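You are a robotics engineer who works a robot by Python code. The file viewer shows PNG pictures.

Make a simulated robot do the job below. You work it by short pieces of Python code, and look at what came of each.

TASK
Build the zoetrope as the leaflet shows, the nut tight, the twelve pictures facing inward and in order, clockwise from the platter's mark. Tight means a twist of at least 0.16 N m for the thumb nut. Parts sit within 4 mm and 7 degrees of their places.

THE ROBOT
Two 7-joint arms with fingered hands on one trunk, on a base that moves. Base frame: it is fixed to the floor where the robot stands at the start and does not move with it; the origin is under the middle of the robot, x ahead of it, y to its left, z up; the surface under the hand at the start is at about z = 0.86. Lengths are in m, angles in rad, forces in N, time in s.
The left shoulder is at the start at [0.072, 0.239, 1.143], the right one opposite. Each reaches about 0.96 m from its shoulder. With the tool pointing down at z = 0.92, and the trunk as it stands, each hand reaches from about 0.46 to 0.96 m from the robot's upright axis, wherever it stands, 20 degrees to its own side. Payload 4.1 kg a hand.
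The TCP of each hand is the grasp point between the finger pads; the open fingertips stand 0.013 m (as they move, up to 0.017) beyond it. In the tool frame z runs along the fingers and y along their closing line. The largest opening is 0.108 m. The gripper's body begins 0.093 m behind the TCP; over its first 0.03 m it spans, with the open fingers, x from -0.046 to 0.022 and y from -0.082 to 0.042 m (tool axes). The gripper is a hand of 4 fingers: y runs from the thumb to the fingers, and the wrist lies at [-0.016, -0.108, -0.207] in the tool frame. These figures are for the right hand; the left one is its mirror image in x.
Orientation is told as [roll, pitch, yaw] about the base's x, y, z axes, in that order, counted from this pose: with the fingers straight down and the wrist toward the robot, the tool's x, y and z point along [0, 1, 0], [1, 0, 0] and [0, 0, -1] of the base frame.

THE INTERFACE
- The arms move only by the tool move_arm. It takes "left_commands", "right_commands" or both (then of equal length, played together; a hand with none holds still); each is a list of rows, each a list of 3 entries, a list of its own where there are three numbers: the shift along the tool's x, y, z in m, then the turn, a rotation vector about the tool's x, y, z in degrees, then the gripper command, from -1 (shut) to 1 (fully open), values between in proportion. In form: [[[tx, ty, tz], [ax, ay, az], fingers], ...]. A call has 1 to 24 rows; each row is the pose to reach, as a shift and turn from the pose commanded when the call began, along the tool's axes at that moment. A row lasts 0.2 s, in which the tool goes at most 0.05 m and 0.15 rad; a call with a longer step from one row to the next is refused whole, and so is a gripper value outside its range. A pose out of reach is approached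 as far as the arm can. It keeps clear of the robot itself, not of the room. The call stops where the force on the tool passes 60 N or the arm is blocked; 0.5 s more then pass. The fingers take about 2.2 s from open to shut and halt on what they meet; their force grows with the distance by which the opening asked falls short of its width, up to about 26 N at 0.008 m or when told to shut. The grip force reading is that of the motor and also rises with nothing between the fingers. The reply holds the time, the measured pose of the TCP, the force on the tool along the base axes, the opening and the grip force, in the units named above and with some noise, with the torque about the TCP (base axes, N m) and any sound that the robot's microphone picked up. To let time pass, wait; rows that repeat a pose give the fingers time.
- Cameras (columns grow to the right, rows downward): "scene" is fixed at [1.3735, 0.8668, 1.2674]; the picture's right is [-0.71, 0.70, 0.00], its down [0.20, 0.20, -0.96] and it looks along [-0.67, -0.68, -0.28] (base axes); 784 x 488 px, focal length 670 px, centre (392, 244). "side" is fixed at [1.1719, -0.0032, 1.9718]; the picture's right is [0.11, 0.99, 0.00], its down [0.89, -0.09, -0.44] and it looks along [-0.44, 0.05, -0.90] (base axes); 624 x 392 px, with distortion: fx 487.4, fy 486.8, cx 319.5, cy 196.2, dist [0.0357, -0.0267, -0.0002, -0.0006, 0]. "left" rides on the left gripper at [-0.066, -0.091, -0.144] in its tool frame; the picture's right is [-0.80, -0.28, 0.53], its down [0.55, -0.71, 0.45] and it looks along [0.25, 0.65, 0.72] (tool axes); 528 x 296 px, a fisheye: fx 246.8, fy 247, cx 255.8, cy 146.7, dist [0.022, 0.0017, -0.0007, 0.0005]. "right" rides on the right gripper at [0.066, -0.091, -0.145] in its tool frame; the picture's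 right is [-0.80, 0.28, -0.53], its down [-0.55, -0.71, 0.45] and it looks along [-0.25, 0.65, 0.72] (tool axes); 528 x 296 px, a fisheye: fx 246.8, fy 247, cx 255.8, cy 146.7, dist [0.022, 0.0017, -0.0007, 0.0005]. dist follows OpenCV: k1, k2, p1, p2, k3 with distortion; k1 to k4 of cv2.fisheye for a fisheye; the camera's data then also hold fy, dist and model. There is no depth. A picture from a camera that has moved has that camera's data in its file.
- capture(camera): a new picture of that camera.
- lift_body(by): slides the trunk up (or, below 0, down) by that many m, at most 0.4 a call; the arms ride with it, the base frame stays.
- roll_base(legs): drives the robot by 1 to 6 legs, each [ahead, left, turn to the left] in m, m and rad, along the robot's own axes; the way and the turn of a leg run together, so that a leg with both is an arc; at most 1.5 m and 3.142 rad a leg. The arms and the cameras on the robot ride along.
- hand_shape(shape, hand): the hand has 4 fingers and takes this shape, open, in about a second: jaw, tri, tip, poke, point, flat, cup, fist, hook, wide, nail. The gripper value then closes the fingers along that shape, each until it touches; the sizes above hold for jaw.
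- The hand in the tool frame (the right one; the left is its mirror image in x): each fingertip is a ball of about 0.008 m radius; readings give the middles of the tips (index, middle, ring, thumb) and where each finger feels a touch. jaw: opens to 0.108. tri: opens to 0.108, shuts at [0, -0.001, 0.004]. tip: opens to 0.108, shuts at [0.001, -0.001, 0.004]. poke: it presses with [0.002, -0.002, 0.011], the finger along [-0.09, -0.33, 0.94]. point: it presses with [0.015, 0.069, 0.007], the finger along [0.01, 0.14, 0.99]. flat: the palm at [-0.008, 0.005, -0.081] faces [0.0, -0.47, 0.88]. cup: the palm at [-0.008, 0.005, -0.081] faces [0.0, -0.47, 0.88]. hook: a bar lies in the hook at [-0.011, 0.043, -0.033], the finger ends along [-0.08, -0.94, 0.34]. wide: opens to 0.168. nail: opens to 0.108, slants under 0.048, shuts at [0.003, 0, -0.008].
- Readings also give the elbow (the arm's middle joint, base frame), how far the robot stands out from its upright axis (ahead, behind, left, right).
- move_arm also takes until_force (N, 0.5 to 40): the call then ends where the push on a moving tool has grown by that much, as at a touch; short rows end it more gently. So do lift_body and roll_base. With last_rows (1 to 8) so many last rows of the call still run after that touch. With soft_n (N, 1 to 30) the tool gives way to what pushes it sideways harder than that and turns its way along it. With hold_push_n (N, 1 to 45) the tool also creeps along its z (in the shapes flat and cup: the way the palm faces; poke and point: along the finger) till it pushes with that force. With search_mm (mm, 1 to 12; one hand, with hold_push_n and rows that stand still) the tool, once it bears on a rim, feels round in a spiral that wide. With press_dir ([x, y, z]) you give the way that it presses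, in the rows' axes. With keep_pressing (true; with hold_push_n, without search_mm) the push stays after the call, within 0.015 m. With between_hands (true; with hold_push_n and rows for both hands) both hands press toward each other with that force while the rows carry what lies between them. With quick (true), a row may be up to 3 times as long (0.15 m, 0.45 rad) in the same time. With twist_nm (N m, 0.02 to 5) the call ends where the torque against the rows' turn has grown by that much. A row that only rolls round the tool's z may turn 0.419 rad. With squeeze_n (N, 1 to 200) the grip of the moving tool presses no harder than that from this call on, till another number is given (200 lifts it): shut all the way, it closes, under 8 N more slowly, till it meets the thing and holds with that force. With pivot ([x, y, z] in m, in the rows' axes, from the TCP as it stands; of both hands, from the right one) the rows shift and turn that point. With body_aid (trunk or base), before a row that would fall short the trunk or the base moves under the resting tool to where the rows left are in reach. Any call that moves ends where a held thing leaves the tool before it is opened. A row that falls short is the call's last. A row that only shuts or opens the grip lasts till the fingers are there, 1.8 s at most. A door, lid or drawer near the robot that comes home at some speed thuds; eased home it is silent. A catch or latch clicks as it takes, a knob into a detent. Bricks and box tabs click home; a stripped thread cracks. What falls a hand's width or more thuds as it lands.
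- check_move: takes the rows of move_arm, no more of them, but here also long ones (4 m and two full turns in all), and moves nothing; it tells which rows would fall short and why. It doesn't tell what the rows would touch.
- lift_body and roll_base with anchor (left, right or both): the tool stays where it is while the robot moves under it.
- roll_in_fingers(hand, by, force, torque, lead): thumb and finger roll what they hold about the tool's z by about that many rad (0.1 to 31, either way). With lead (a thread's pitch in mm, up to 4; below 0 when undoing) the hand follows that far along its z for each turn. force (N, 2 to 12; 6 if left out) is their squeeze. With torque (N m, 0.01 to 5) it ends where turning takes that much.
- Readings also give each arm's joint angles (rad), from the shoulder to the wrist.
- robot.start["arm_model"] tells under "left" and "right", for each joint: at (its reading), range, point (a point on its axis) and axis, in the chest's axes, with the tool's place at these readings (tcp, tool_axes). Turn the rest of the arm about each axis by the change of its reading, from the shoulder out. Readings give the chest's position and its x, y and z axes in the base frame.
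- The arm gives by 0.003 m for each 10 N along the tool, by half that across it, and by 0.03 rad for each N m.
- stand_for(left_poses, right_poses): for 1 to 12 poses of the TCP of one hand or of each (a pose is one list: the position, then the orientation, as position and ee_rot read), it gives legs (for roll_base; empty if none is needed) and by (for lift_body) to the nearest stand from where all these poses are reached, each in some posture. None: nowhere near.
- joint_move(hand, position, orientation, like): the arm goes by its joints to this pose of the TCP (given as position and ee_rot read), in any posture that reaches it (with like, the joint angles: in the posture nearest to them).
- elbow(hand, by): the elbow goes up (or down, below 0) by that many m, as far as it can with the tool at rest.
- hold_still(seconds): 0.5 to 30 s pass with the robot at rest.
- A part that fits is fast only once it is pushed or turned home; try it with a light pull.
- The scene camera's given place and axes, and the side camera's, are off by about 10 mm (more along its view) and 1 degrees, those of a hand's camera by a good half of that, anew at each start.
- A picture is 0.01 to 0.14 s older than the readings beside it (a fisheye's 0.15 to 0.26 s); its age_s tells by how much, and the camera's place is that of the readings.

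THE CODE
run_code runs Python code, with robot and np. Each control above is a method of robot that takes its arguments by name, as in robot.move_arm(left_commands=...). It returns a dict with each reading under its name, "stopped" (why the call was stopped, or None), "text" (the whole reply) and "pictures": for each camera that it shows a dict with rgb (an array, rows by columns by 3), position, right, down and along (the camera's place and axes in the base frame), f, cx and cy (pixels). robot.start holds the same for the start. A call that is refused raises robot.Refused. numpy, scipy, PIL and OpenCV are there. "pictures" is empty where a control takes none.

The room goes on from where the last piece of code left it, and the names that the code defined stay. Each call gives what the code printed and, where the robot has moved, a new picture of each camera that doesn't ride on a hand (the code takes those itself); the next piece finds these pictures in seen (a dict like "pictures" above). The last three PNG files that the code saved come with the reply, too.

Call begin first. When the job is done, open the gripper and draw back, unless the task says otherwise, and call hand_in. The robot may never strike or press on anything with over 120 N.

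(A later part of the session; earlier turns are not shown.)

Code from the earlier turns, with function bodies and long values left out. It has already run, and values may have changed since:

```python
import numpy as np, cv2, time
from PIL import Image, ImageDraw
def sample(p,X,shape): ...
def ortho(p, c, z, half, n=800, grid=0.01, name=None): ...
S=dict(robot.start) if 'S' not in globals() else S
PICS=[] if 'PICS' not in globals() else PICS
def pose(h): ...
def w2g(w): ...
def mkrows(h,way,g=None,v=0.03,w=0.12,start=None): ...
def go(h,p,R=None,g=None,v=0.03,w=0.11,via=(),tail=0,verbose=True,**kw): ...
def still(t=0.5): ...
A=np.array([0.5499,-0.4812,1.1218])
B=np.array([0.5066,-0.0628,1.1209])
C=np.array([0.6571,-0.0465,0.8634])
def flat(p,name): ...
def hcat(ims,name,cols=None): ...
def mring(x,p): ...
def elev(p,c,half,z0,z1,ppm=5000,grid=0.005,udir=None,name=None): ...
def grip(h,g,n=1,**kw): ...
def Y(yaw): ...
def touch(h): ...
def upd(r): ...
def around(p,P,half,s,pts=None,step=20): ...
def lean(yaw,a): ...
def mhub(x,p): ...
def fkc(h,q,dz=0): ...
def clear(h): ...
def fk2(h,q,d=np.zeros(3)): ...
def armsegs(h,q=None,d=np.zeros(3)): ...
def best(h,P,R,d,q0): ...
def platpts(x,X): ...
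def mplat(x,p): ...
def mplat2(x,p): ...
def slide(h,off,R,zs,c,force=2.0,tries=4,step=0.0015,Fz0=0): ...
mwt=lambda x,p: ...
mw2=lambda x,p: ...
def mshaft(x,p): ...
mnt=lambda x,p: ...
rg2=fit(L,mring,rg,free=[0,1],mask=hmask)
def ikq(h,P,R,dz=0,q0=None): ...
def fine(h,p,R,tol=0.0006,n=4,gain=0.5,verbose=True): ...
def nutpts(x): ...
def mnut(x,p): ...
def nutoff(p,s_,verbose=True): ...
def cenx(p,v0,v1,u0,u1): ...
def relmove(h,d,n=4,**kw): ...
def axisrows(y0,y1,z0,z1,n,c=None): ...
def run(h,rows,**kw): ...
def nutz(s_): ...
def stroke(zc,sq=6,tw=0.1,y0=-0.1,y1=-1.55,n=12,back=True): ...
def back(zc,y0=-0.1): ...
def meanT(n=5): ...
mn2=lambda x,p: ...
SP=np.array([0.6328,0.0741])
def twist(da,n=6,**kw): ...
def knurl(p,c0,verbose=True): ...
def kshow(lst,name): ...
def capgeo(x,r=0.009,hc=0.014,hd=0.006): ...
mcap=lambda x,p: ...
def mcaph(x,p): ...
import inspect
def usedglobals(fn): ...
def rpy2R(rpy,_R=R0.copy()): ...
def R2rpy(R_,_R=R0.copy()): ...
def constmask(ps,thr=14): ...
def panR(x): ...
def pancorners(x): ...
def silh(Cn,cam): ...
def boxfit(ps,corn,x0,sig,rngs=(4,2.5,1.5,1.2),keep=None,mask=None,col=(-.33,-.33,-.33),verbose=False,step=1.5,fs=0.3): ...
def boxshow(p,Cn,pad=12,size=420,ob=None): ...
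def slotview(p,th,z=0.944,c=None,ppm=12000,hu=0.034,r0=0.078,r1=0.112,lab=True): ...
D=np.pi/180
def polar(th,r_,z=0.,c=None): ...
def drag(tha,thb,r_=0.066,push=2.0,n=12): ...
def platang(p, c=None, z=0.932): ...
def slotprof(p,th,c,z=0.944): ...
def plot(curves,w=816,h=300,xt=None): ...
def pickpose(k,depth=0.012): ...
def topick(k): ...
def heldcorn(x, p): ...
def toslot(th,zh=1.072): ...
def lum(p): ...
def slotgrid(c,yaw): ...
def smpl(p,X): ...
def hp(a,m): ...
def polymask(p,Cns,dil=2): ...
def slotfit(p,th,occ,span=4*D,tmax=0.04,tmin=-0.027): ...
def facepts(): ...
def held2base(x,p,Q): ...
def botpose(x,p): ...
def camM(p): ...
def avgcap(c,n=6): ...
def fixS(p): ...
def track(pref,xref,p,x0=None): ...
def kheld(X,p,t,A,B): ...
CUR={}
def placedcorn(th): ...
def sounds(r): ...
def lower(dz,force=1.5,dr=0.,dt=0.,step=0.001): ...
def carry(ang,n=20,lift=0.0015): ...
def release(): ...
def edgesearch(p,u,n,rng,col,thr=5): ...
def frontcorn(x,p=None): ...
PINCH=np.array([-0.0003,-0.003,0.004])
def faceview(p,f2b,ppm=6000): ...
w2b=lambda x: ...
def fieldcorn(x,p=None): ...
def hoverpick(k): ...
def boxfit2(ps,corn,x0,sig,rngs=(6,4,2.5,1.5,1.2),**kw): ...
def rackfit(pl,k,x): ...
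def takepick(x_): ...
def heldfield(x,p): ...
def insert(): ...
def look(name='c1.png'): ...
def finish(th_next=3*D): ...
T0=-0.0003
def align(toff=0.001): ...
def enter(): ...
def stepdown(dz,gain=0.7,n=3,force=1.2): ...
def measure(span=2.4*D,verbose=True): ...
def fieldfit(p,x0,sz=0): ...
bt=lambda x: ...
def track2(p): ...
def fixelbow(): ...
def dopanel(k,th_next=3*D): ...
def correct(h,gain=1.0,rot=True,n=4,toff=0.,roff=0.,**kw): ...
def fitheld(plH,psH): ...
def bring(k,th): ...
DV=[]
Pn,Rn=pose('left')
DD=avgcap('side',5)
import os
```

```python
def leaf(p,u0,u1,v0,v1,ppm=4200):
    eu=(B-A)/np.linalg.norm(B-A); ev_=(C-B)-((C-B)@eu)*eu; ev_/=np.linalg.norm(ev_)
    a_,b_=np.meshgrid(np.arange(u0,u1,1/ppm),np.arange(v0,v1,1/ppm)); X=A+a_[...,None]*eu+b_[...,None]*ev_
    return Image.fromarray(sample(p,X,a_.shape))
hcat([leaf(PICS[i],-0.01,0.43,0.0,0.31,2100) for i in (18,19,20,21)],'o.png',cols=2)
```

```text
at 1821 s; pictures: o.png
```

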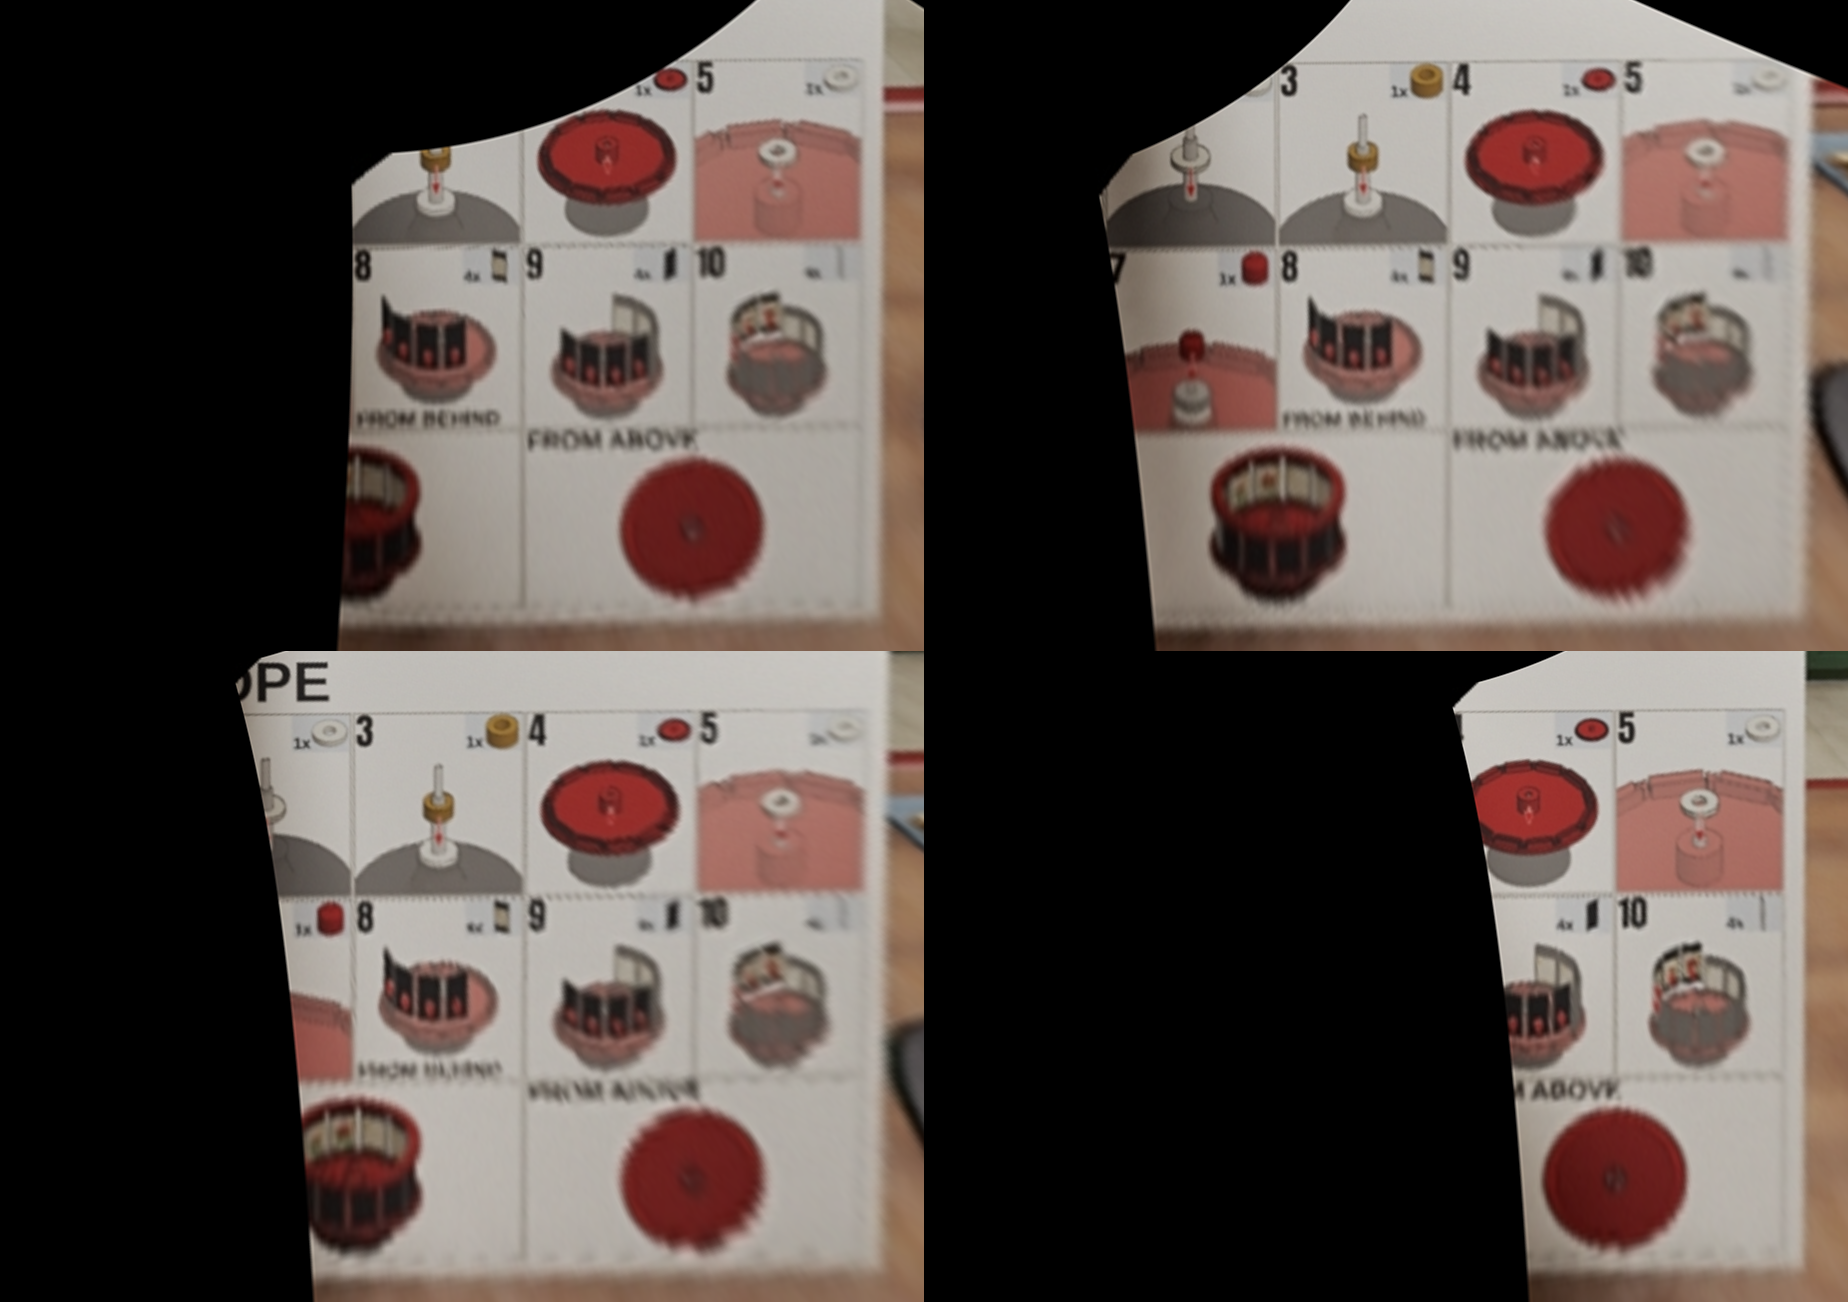

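```python
grip('left',w2g(0.032),1)
th=2.6*D; Rw=rpy2R([0,-0.05,th]); g_=polar(th,0.0955,1.030); p=g_-Rw@PINCH
go('left',p+[0,0,0.035],Rw,v=0.022,via=[(p+[0,0,0.085],Rw)],tail=1)
r=run('left',mkrows('left',[(p+[0,0,0.002],Rw)],v=0.005),until_force=2.0); print(r['stopped'])
fine('left',p,Rw,n=2)
grip('left',-1,1,squeeze_n=20); still(0.5); print(S['left_mean force'],S['left_gripper_force'],touch('left'))
CUR['x']=CUR['xref'].copy()
try: measure()
except Exception as e_: print(e_)
look()
```

```text
left t 1825.6 p [0.7329, 0.078, 1.0705] rot [-0.002, -0.049, 0.043] F [0.9, 0.3, -0.3] T [-0.01, 0.04, -0.01] w 0.0332 gf 0.1 stop: None
None
fine left [ 0.9 -0.3 -0.8] rot 0.006 n 1 t 1828.9
[-0.15, 0.36, -0.09] 20.0 [[-0.0083, 0.0008, 0.0037], [0.0119, -0.0008, 0.0027], None, [-0.0003, -0.004, 0.0029]]
  t -1.04 r 0.95 h -12.2 | yaw 0.029 lean 0.031 roll 0.059 | th 5.91 R 94.4 ncc 0.94 trk 0.010
at 1832 s; pictures: scene, side, c1.png
```

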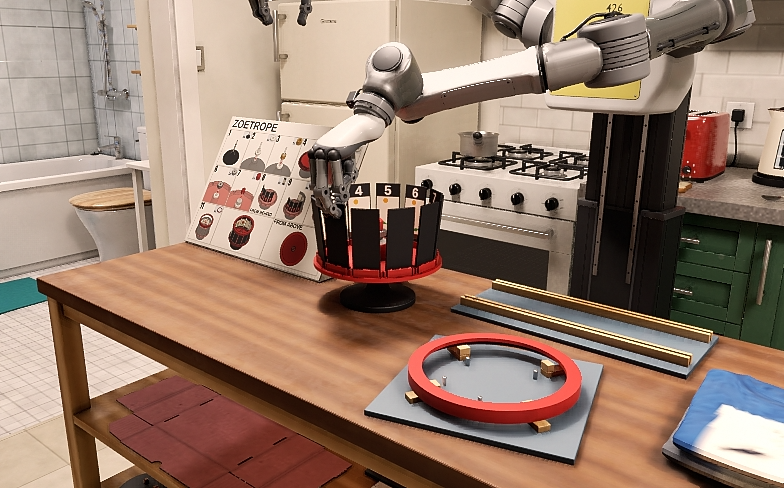

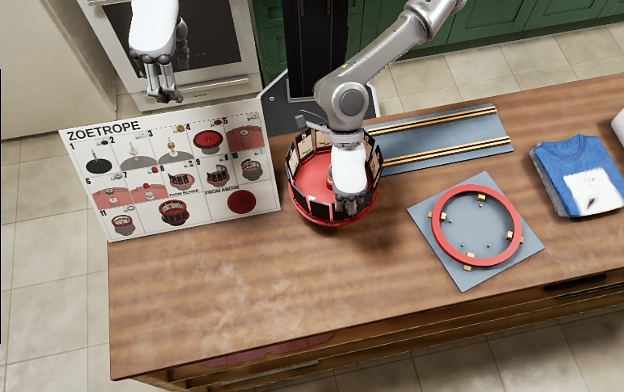

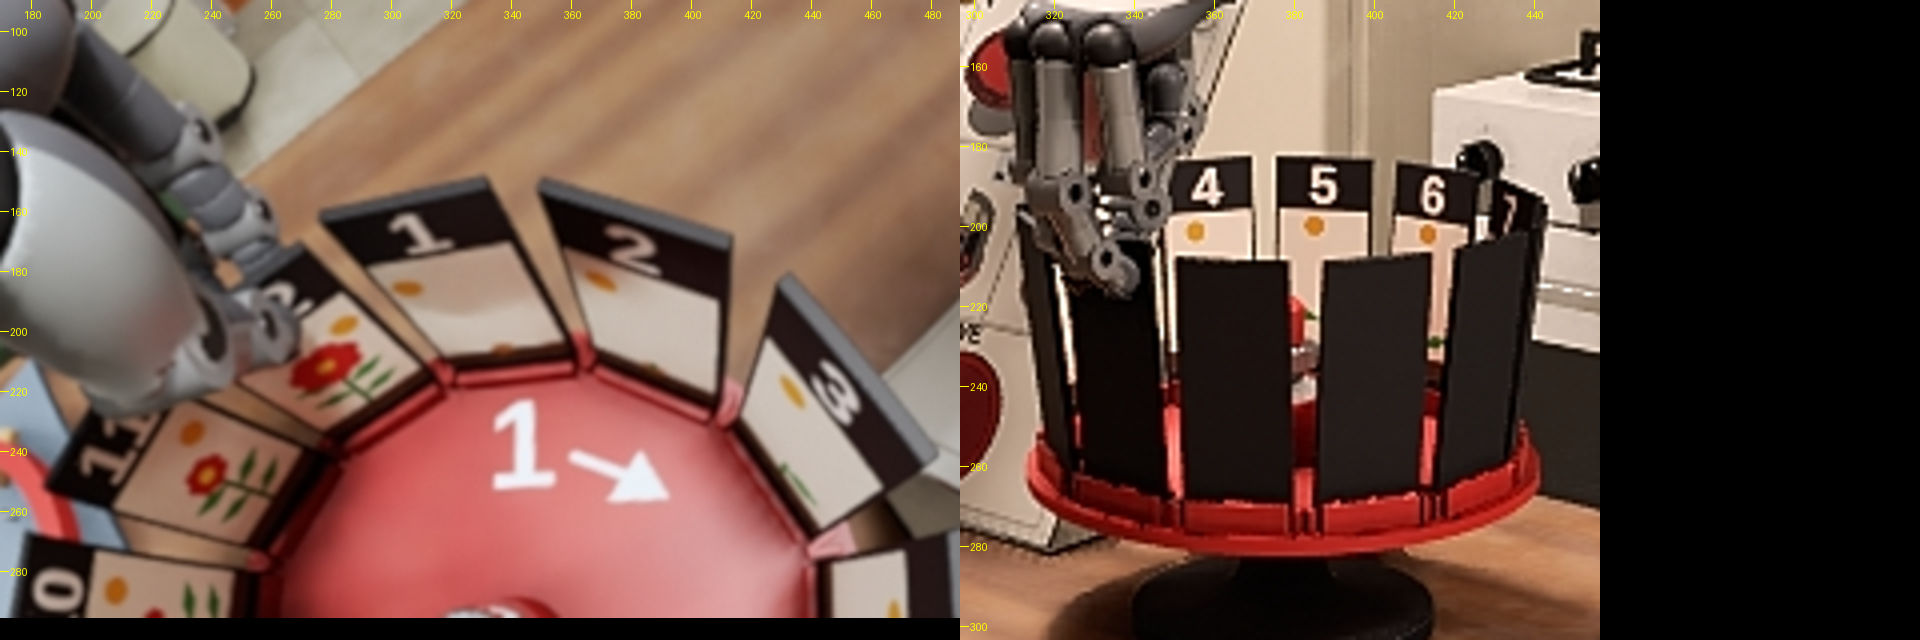

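```python
correct(-0.0115,n=6,toff=CUR['e'][0],roff=CUR['e'][1]); measure()
correct(-0.0115,n=4,toff=CUR['e'][0],roff=CUR['e'][1]); measure()
z0=pose('left')[0][2]
for F_ in (3,6,10):
    r=upd(robot.move_arm(left_commands=[[[0,0,0],[0,0,0],-1.0]]*9,hold_push_n=F_,press_dir=[0,0,1])); print(F_,S['left_mean force'],round((pose('left')[0][2]-z0)*1e3,1),sounds(r),touch('left'))
    if np.hypot(*S['left_mean force'][:2])>3: break
look()
```

```text
t 0.46 r 1.02 h -10.6 | yaw 0.034 lean 0.002 roll 0.016 | th 7.21 R 94.1 ncc 0.96 trk 0.011
  t -0.09 r 0.58 h -11.2 | yaw 0.041 lean 0.000 roll -0.057 | th 3.60 R 93.8 ncc 0.90 trk 0.011
3 [0.05, -0.08, 1.73] -3.7 [] [[-0.0102, 0.0013, 0.0026], [0.0093, -0.0003, 0.0031], None, [-0.0018, -0.004, 0.0023]]
6 [0.24, -0.58, 5.32] -4.1 [] [[-0.0099, 0.0011, 0.0026], [0.0106, -0.0009, 0.0036], None, [0.0003, -0.0047, 0.0022]]
10 [0.36, -0.56, 9.24] -5.4 [] [[-0.0096, 0.001, 0.0031], [0.0059, -0.0001, 0.0035], None, [-0.0013, -0.0045, 0.0017]]
at 1844 s; pictures: scene, side, c1.png
```

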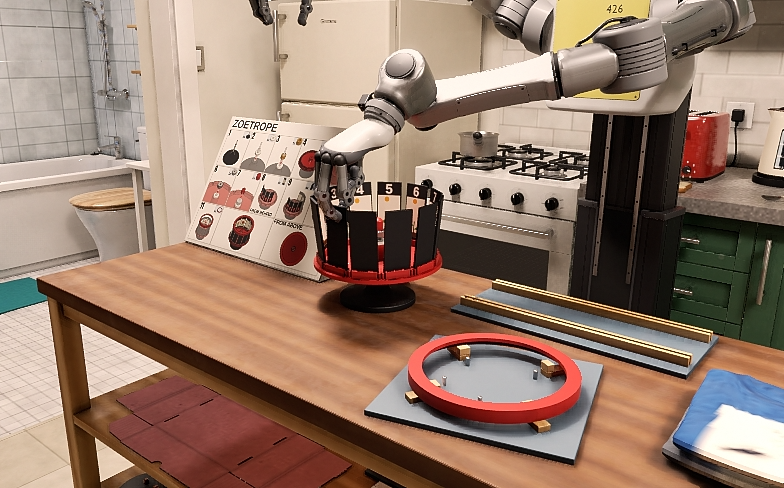

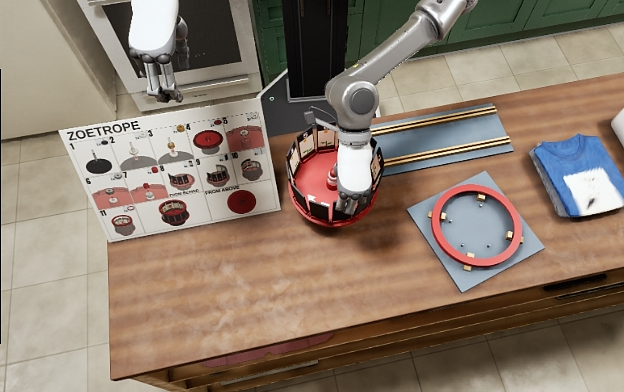

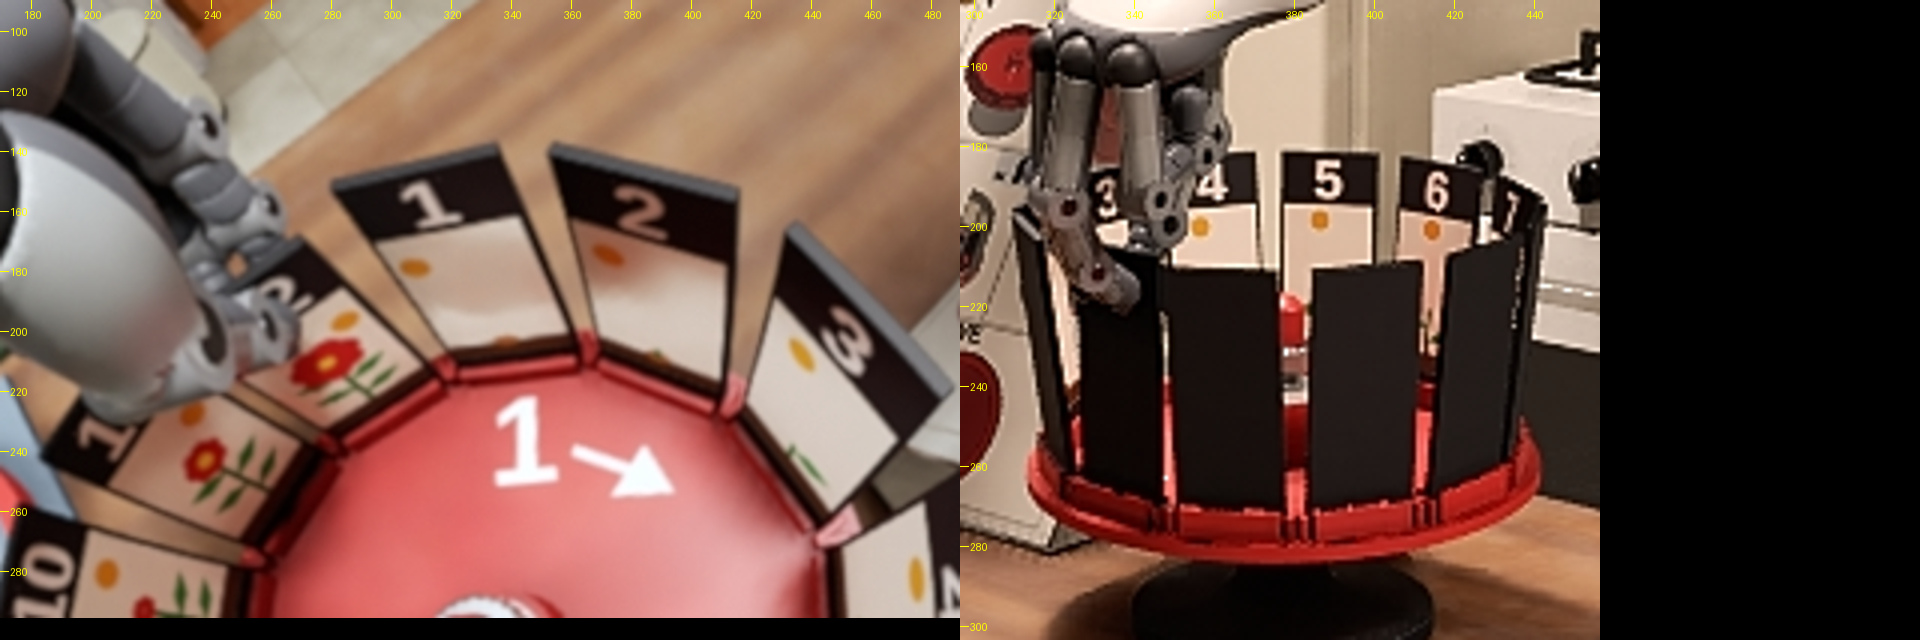

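```python
r=relmove('left',[0,0,0.0075],n=8); still(0.6); print(S['left_mean force'],round((pose('left')[0][2]-z0)*1e3,1))
try: measure()
except Exception as e_: print(e_)
r=relmove('left',[0,0,0.004],n=6,until_force=2.5); still(0.6); print(S['left_mean force'],round((pose('left')[0][2]-z0)*1e3,1))
try: measure()
except Exception as e_: print(e_)
look()
```

```text
rel [-0.6  0.5  1.6] None
[0.24, -0.08, 0.53] -3.7
  t -0.73 r 1.95 h -15.0 | yaw -0.000 lean 0.010 roll -0.010 | th 5.45 R 92.6 ncc 0.94 trk 0.014
rel [1.6 0.1 3.7] None
[-0.03, -0.31, 0.02] -0.1
  t -0.48 r 0.92 h -11.4 | yaw 0.023 lean 0.009 roll -0.022 | th 4.07 R 93.8 ncc 0.89 trk 0.013
at 1850 s; pictures: scene, side, c1.png
```

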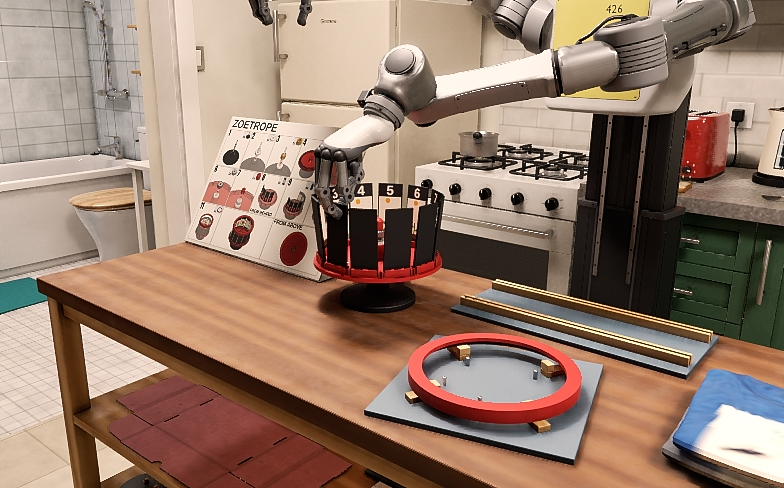

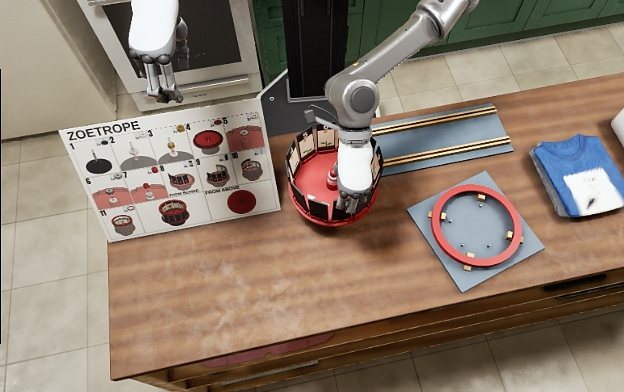

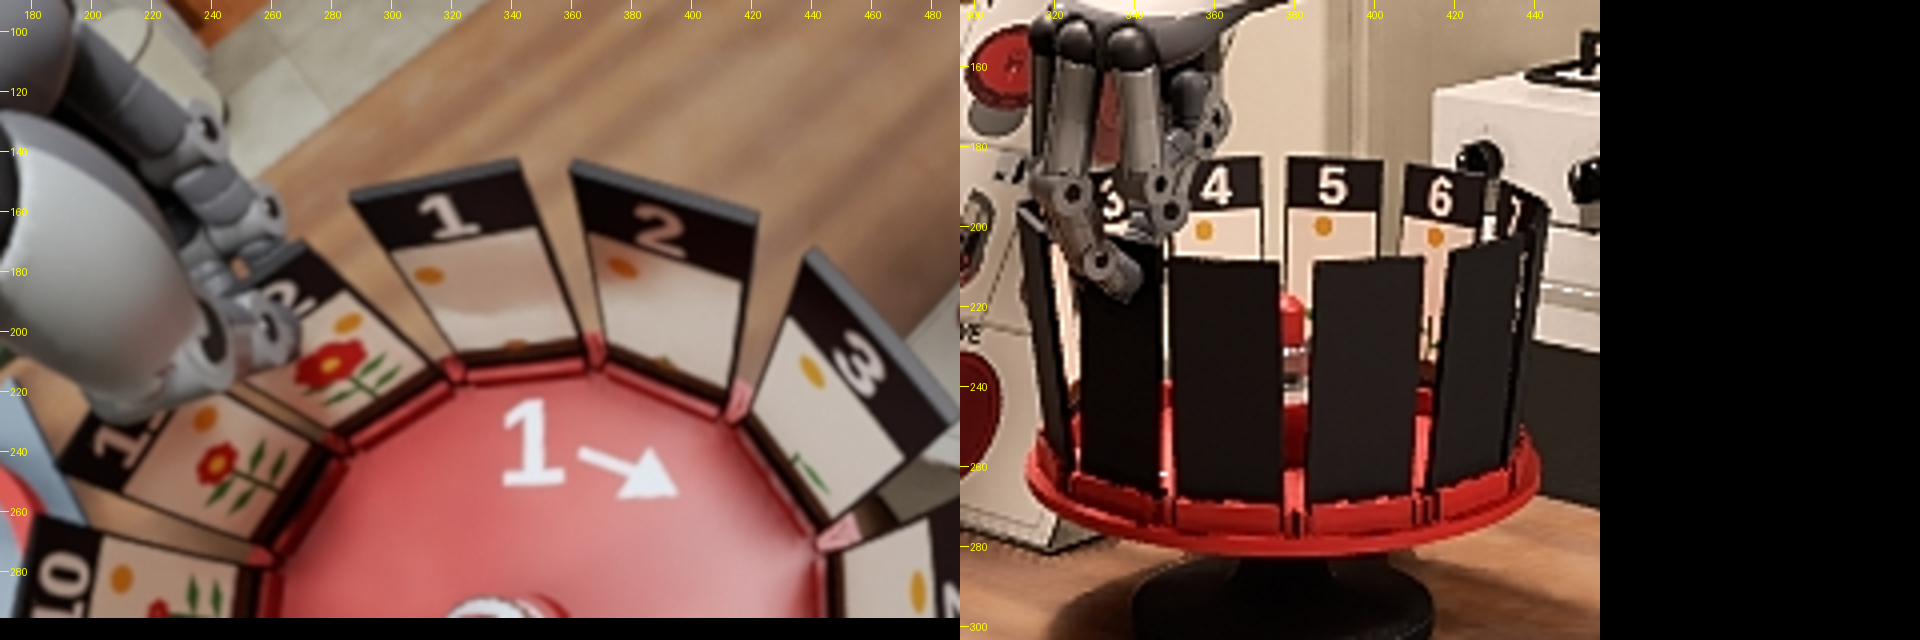

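```python
r=relmove('left',[0,0,0.005],n=7,until_force=2.5); still(0.8); print(S['left_mean force'],round((pose('left')[0][2]-z0)*1e3,1))
try: measure()
except Exception as e_: print(e_)
look()
```

```text
rel [-0.7  1.6  6. ] None
[0.32, 0.12, 0.02] 5.6
  t -0.50 r 0.45 h -5.5 | yaw 0.020 lean 0.004 roll -0.023 | th 3.97 R 94.3 ncc 0.93 trk 0.016
at 1853 s; pictures: scene, side, c1.png
```

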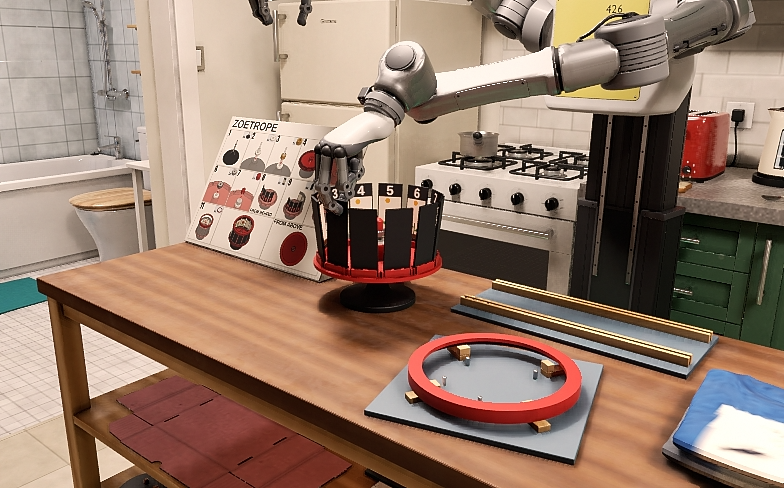

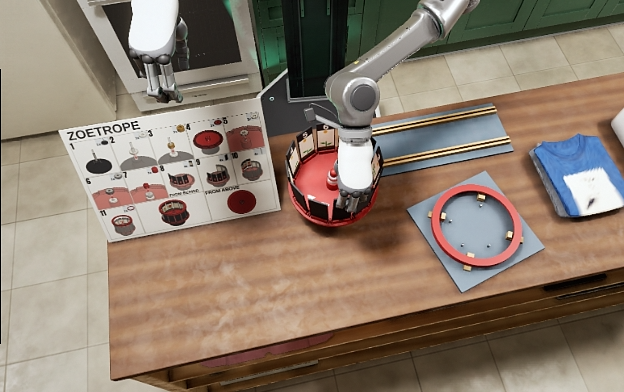

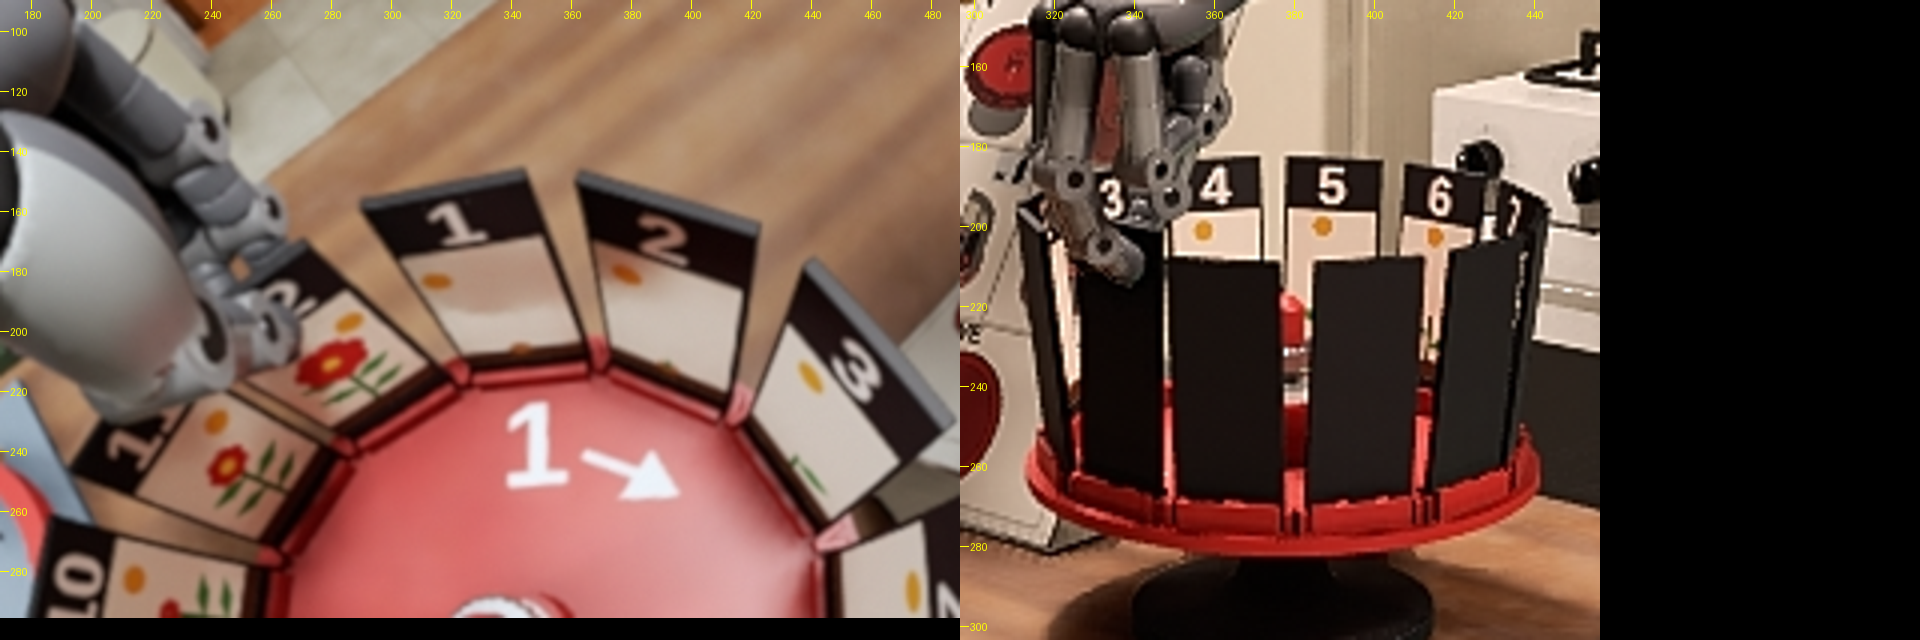

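```python
correct(-0.0075,n=5,toff=CUR['e'][0],roff=CUR['e'][1])
try: measure()
except Exception as e_: print(e_)
r=lower(0.009,force=1.3,step=0.0008)
grip('left',w2g(0.03),2,squeeze_n=8)
Pn,Rn=pose('left'); go('left',Pn+[0,0,0.04],Rn,v=0.007,verbose=False); still(2.0); look()
```

```text
t 0.15 r 0.57 h -7.2 | yaw 0.015 lean 0.006 roll -0.020 | th 4.33 R 93.5 ncc 0.94 trk 0.010
  lowered 6.1 [-0.4, 0.4, 0.8] ["stopped in row 12 (left hand): the force on the tool changed by as much as was asked; the commanded pose now lies on the row's line, as far along as the tool got"]
at 1863 s; pictures: scene, side, c1.png
```

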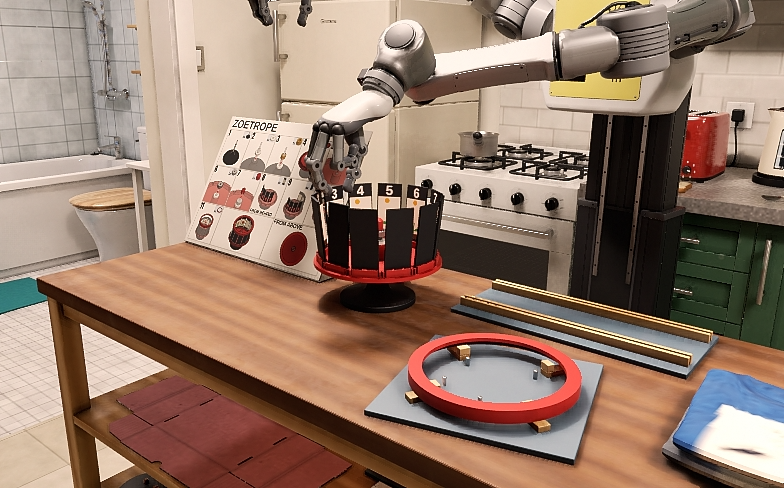

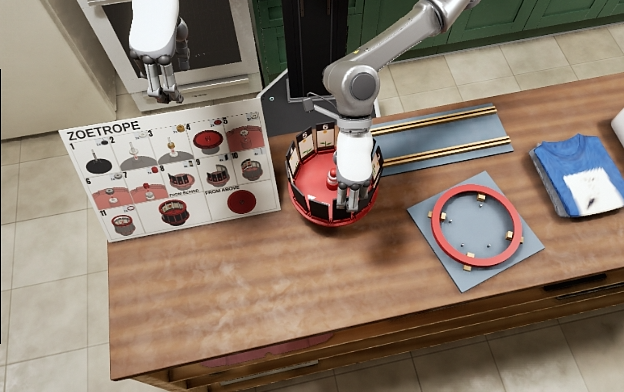

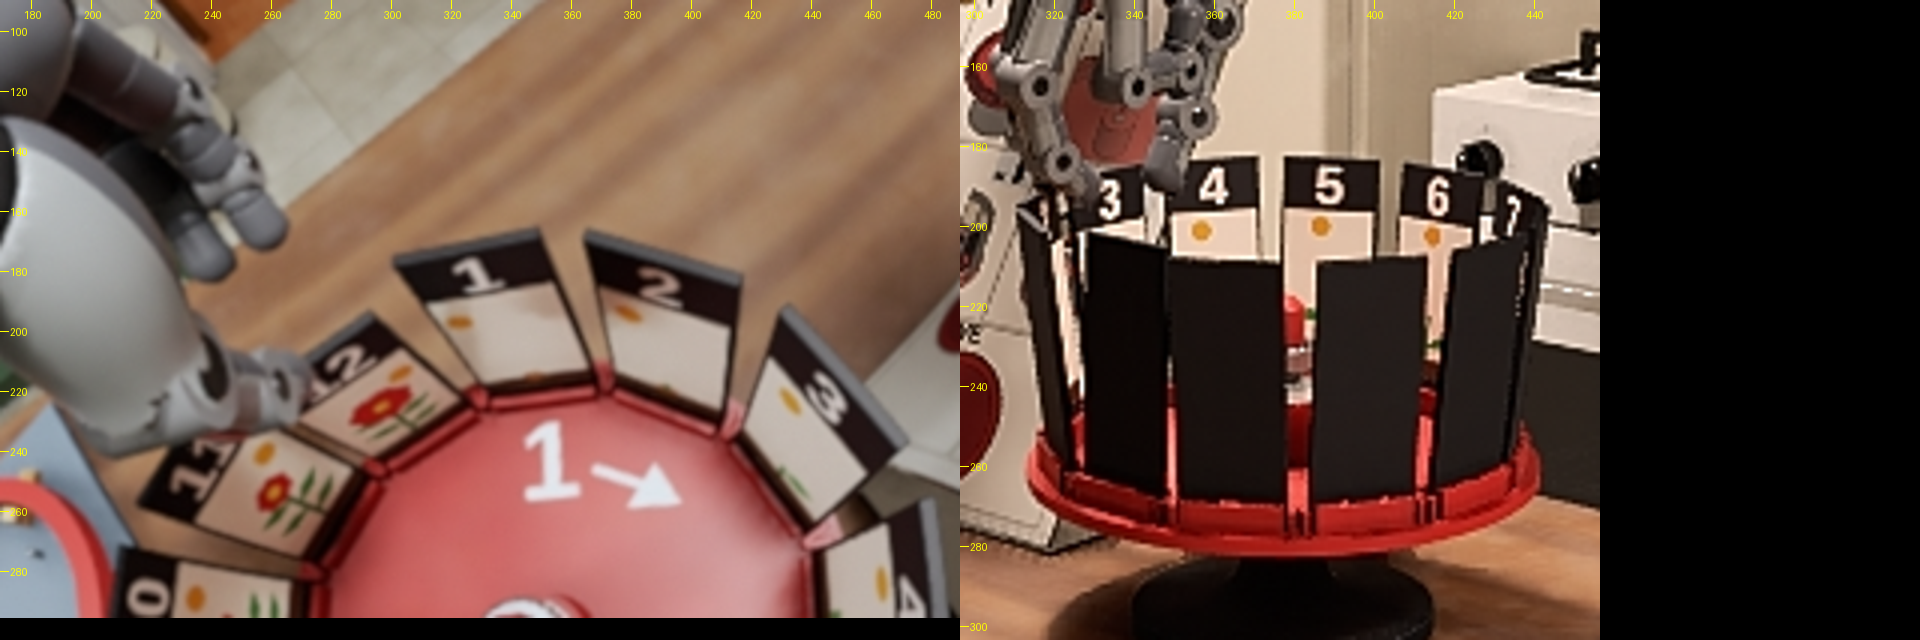

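```python
Pn,Rn=pose('left')
go('left',np.array([0.66,0.40,1.03]),Y(0.2),v=0.025,via=[(Pn+[0,0,0.04],Rn),(np.array([0.66,0.30,1.11]),Y(0.1))],tail=1)
if not -1.85<S['left_joint angles'][2]<-1.25: fixelbow()
still(0.5); pa=avgcap('left',3)
go('left',np.array([0.70,0.50,1.02]),Y(0.0),v=0.02,tail=1); still(0.5); pb=avgcap('left',3)
print(rg2)
hcat([ortho(p_,(0.7484,0.4082),0.891,0.13,n=900,grid=0.02) for p_ in (pa,pb)],'o.png',cols=2); print(S['left_joint angles'])
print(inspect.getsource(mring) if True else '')
```

```text
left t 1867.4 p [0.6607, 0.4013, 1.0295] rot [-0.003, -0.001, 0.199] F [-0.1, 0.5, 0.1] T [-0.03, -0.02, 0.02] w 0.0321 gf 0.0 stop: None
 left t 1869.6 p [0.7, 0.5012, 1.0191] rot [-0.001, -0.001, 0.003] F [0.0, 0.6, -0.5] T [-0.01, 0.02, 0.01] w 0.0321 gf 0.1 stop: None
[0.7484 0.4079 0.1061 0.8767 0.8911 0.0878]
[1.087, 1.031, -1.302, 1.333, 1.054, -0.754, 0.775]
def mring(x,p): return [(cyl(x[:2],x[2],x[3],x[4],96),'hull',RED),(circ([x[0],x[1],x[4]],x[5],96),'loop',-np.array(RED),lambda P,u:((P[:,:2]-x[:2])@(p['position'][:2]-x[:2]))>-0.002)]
at 1870 s; pictures: scene, side, o.png
```

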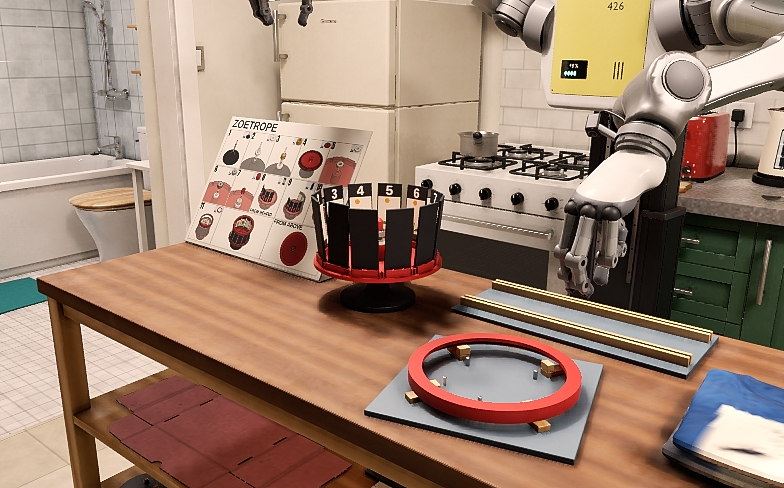

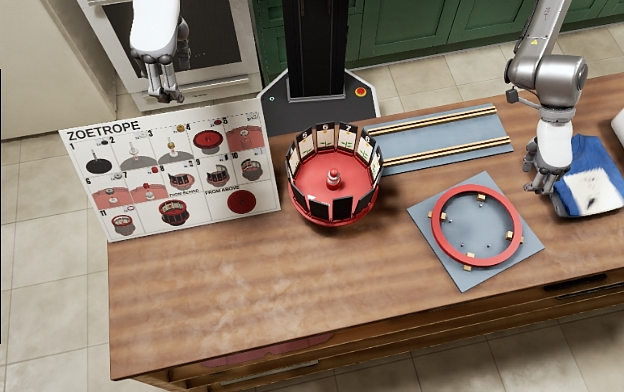

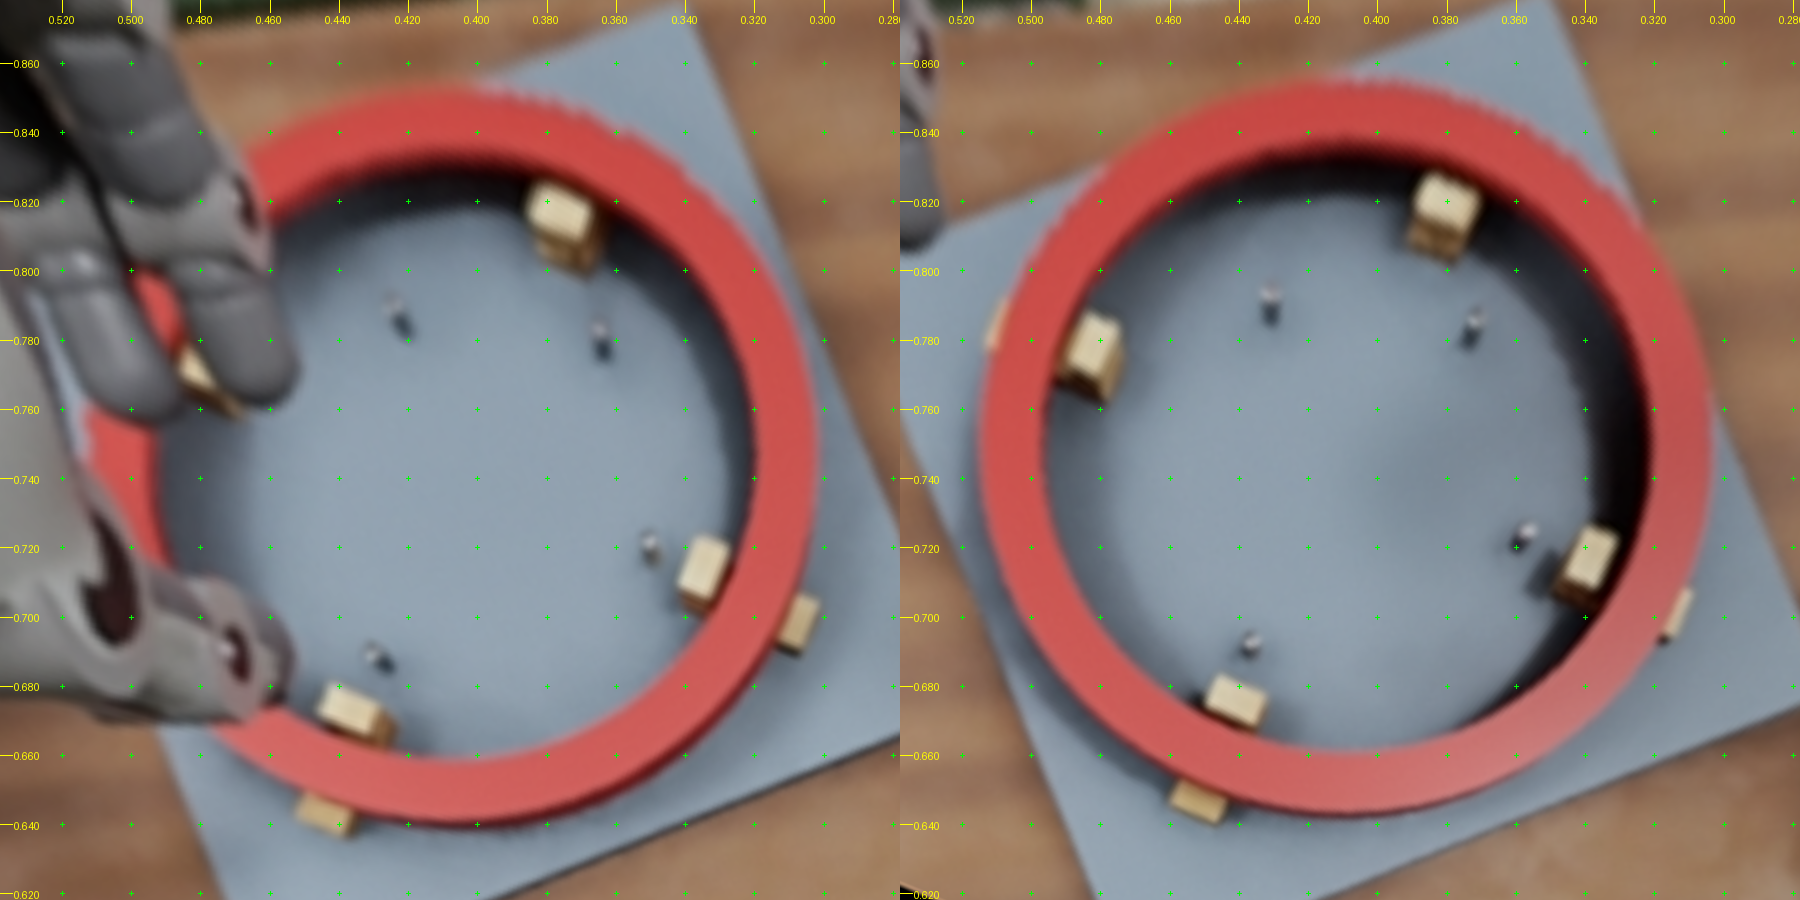

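```python
ps=avgcap('scene',8); RC=np.array([0.7484,0.4079])
ims=[]
for p_ in (ps,pa,PICS[11]):
    d=RC-p_['position'][:2]; d/=np.linalg.norm(d)
    ims.append(elev(p_,RC+d*0.0878,0.045,0.862,0.902,ppm=10000,grid=0.002))
    ims.append(elev(p_,RC-d*0.1061,0.045,0.862,0.902,ppm=10000,grid=0.002))
hcat(ims,'o.png',cols=2)
around(ps,np.r_[RC,0.884],100,8).crop((0,350,1600,1250)).save('c1.png')
```

```text
at 1870 s; pictures: o.png, c1.png
```

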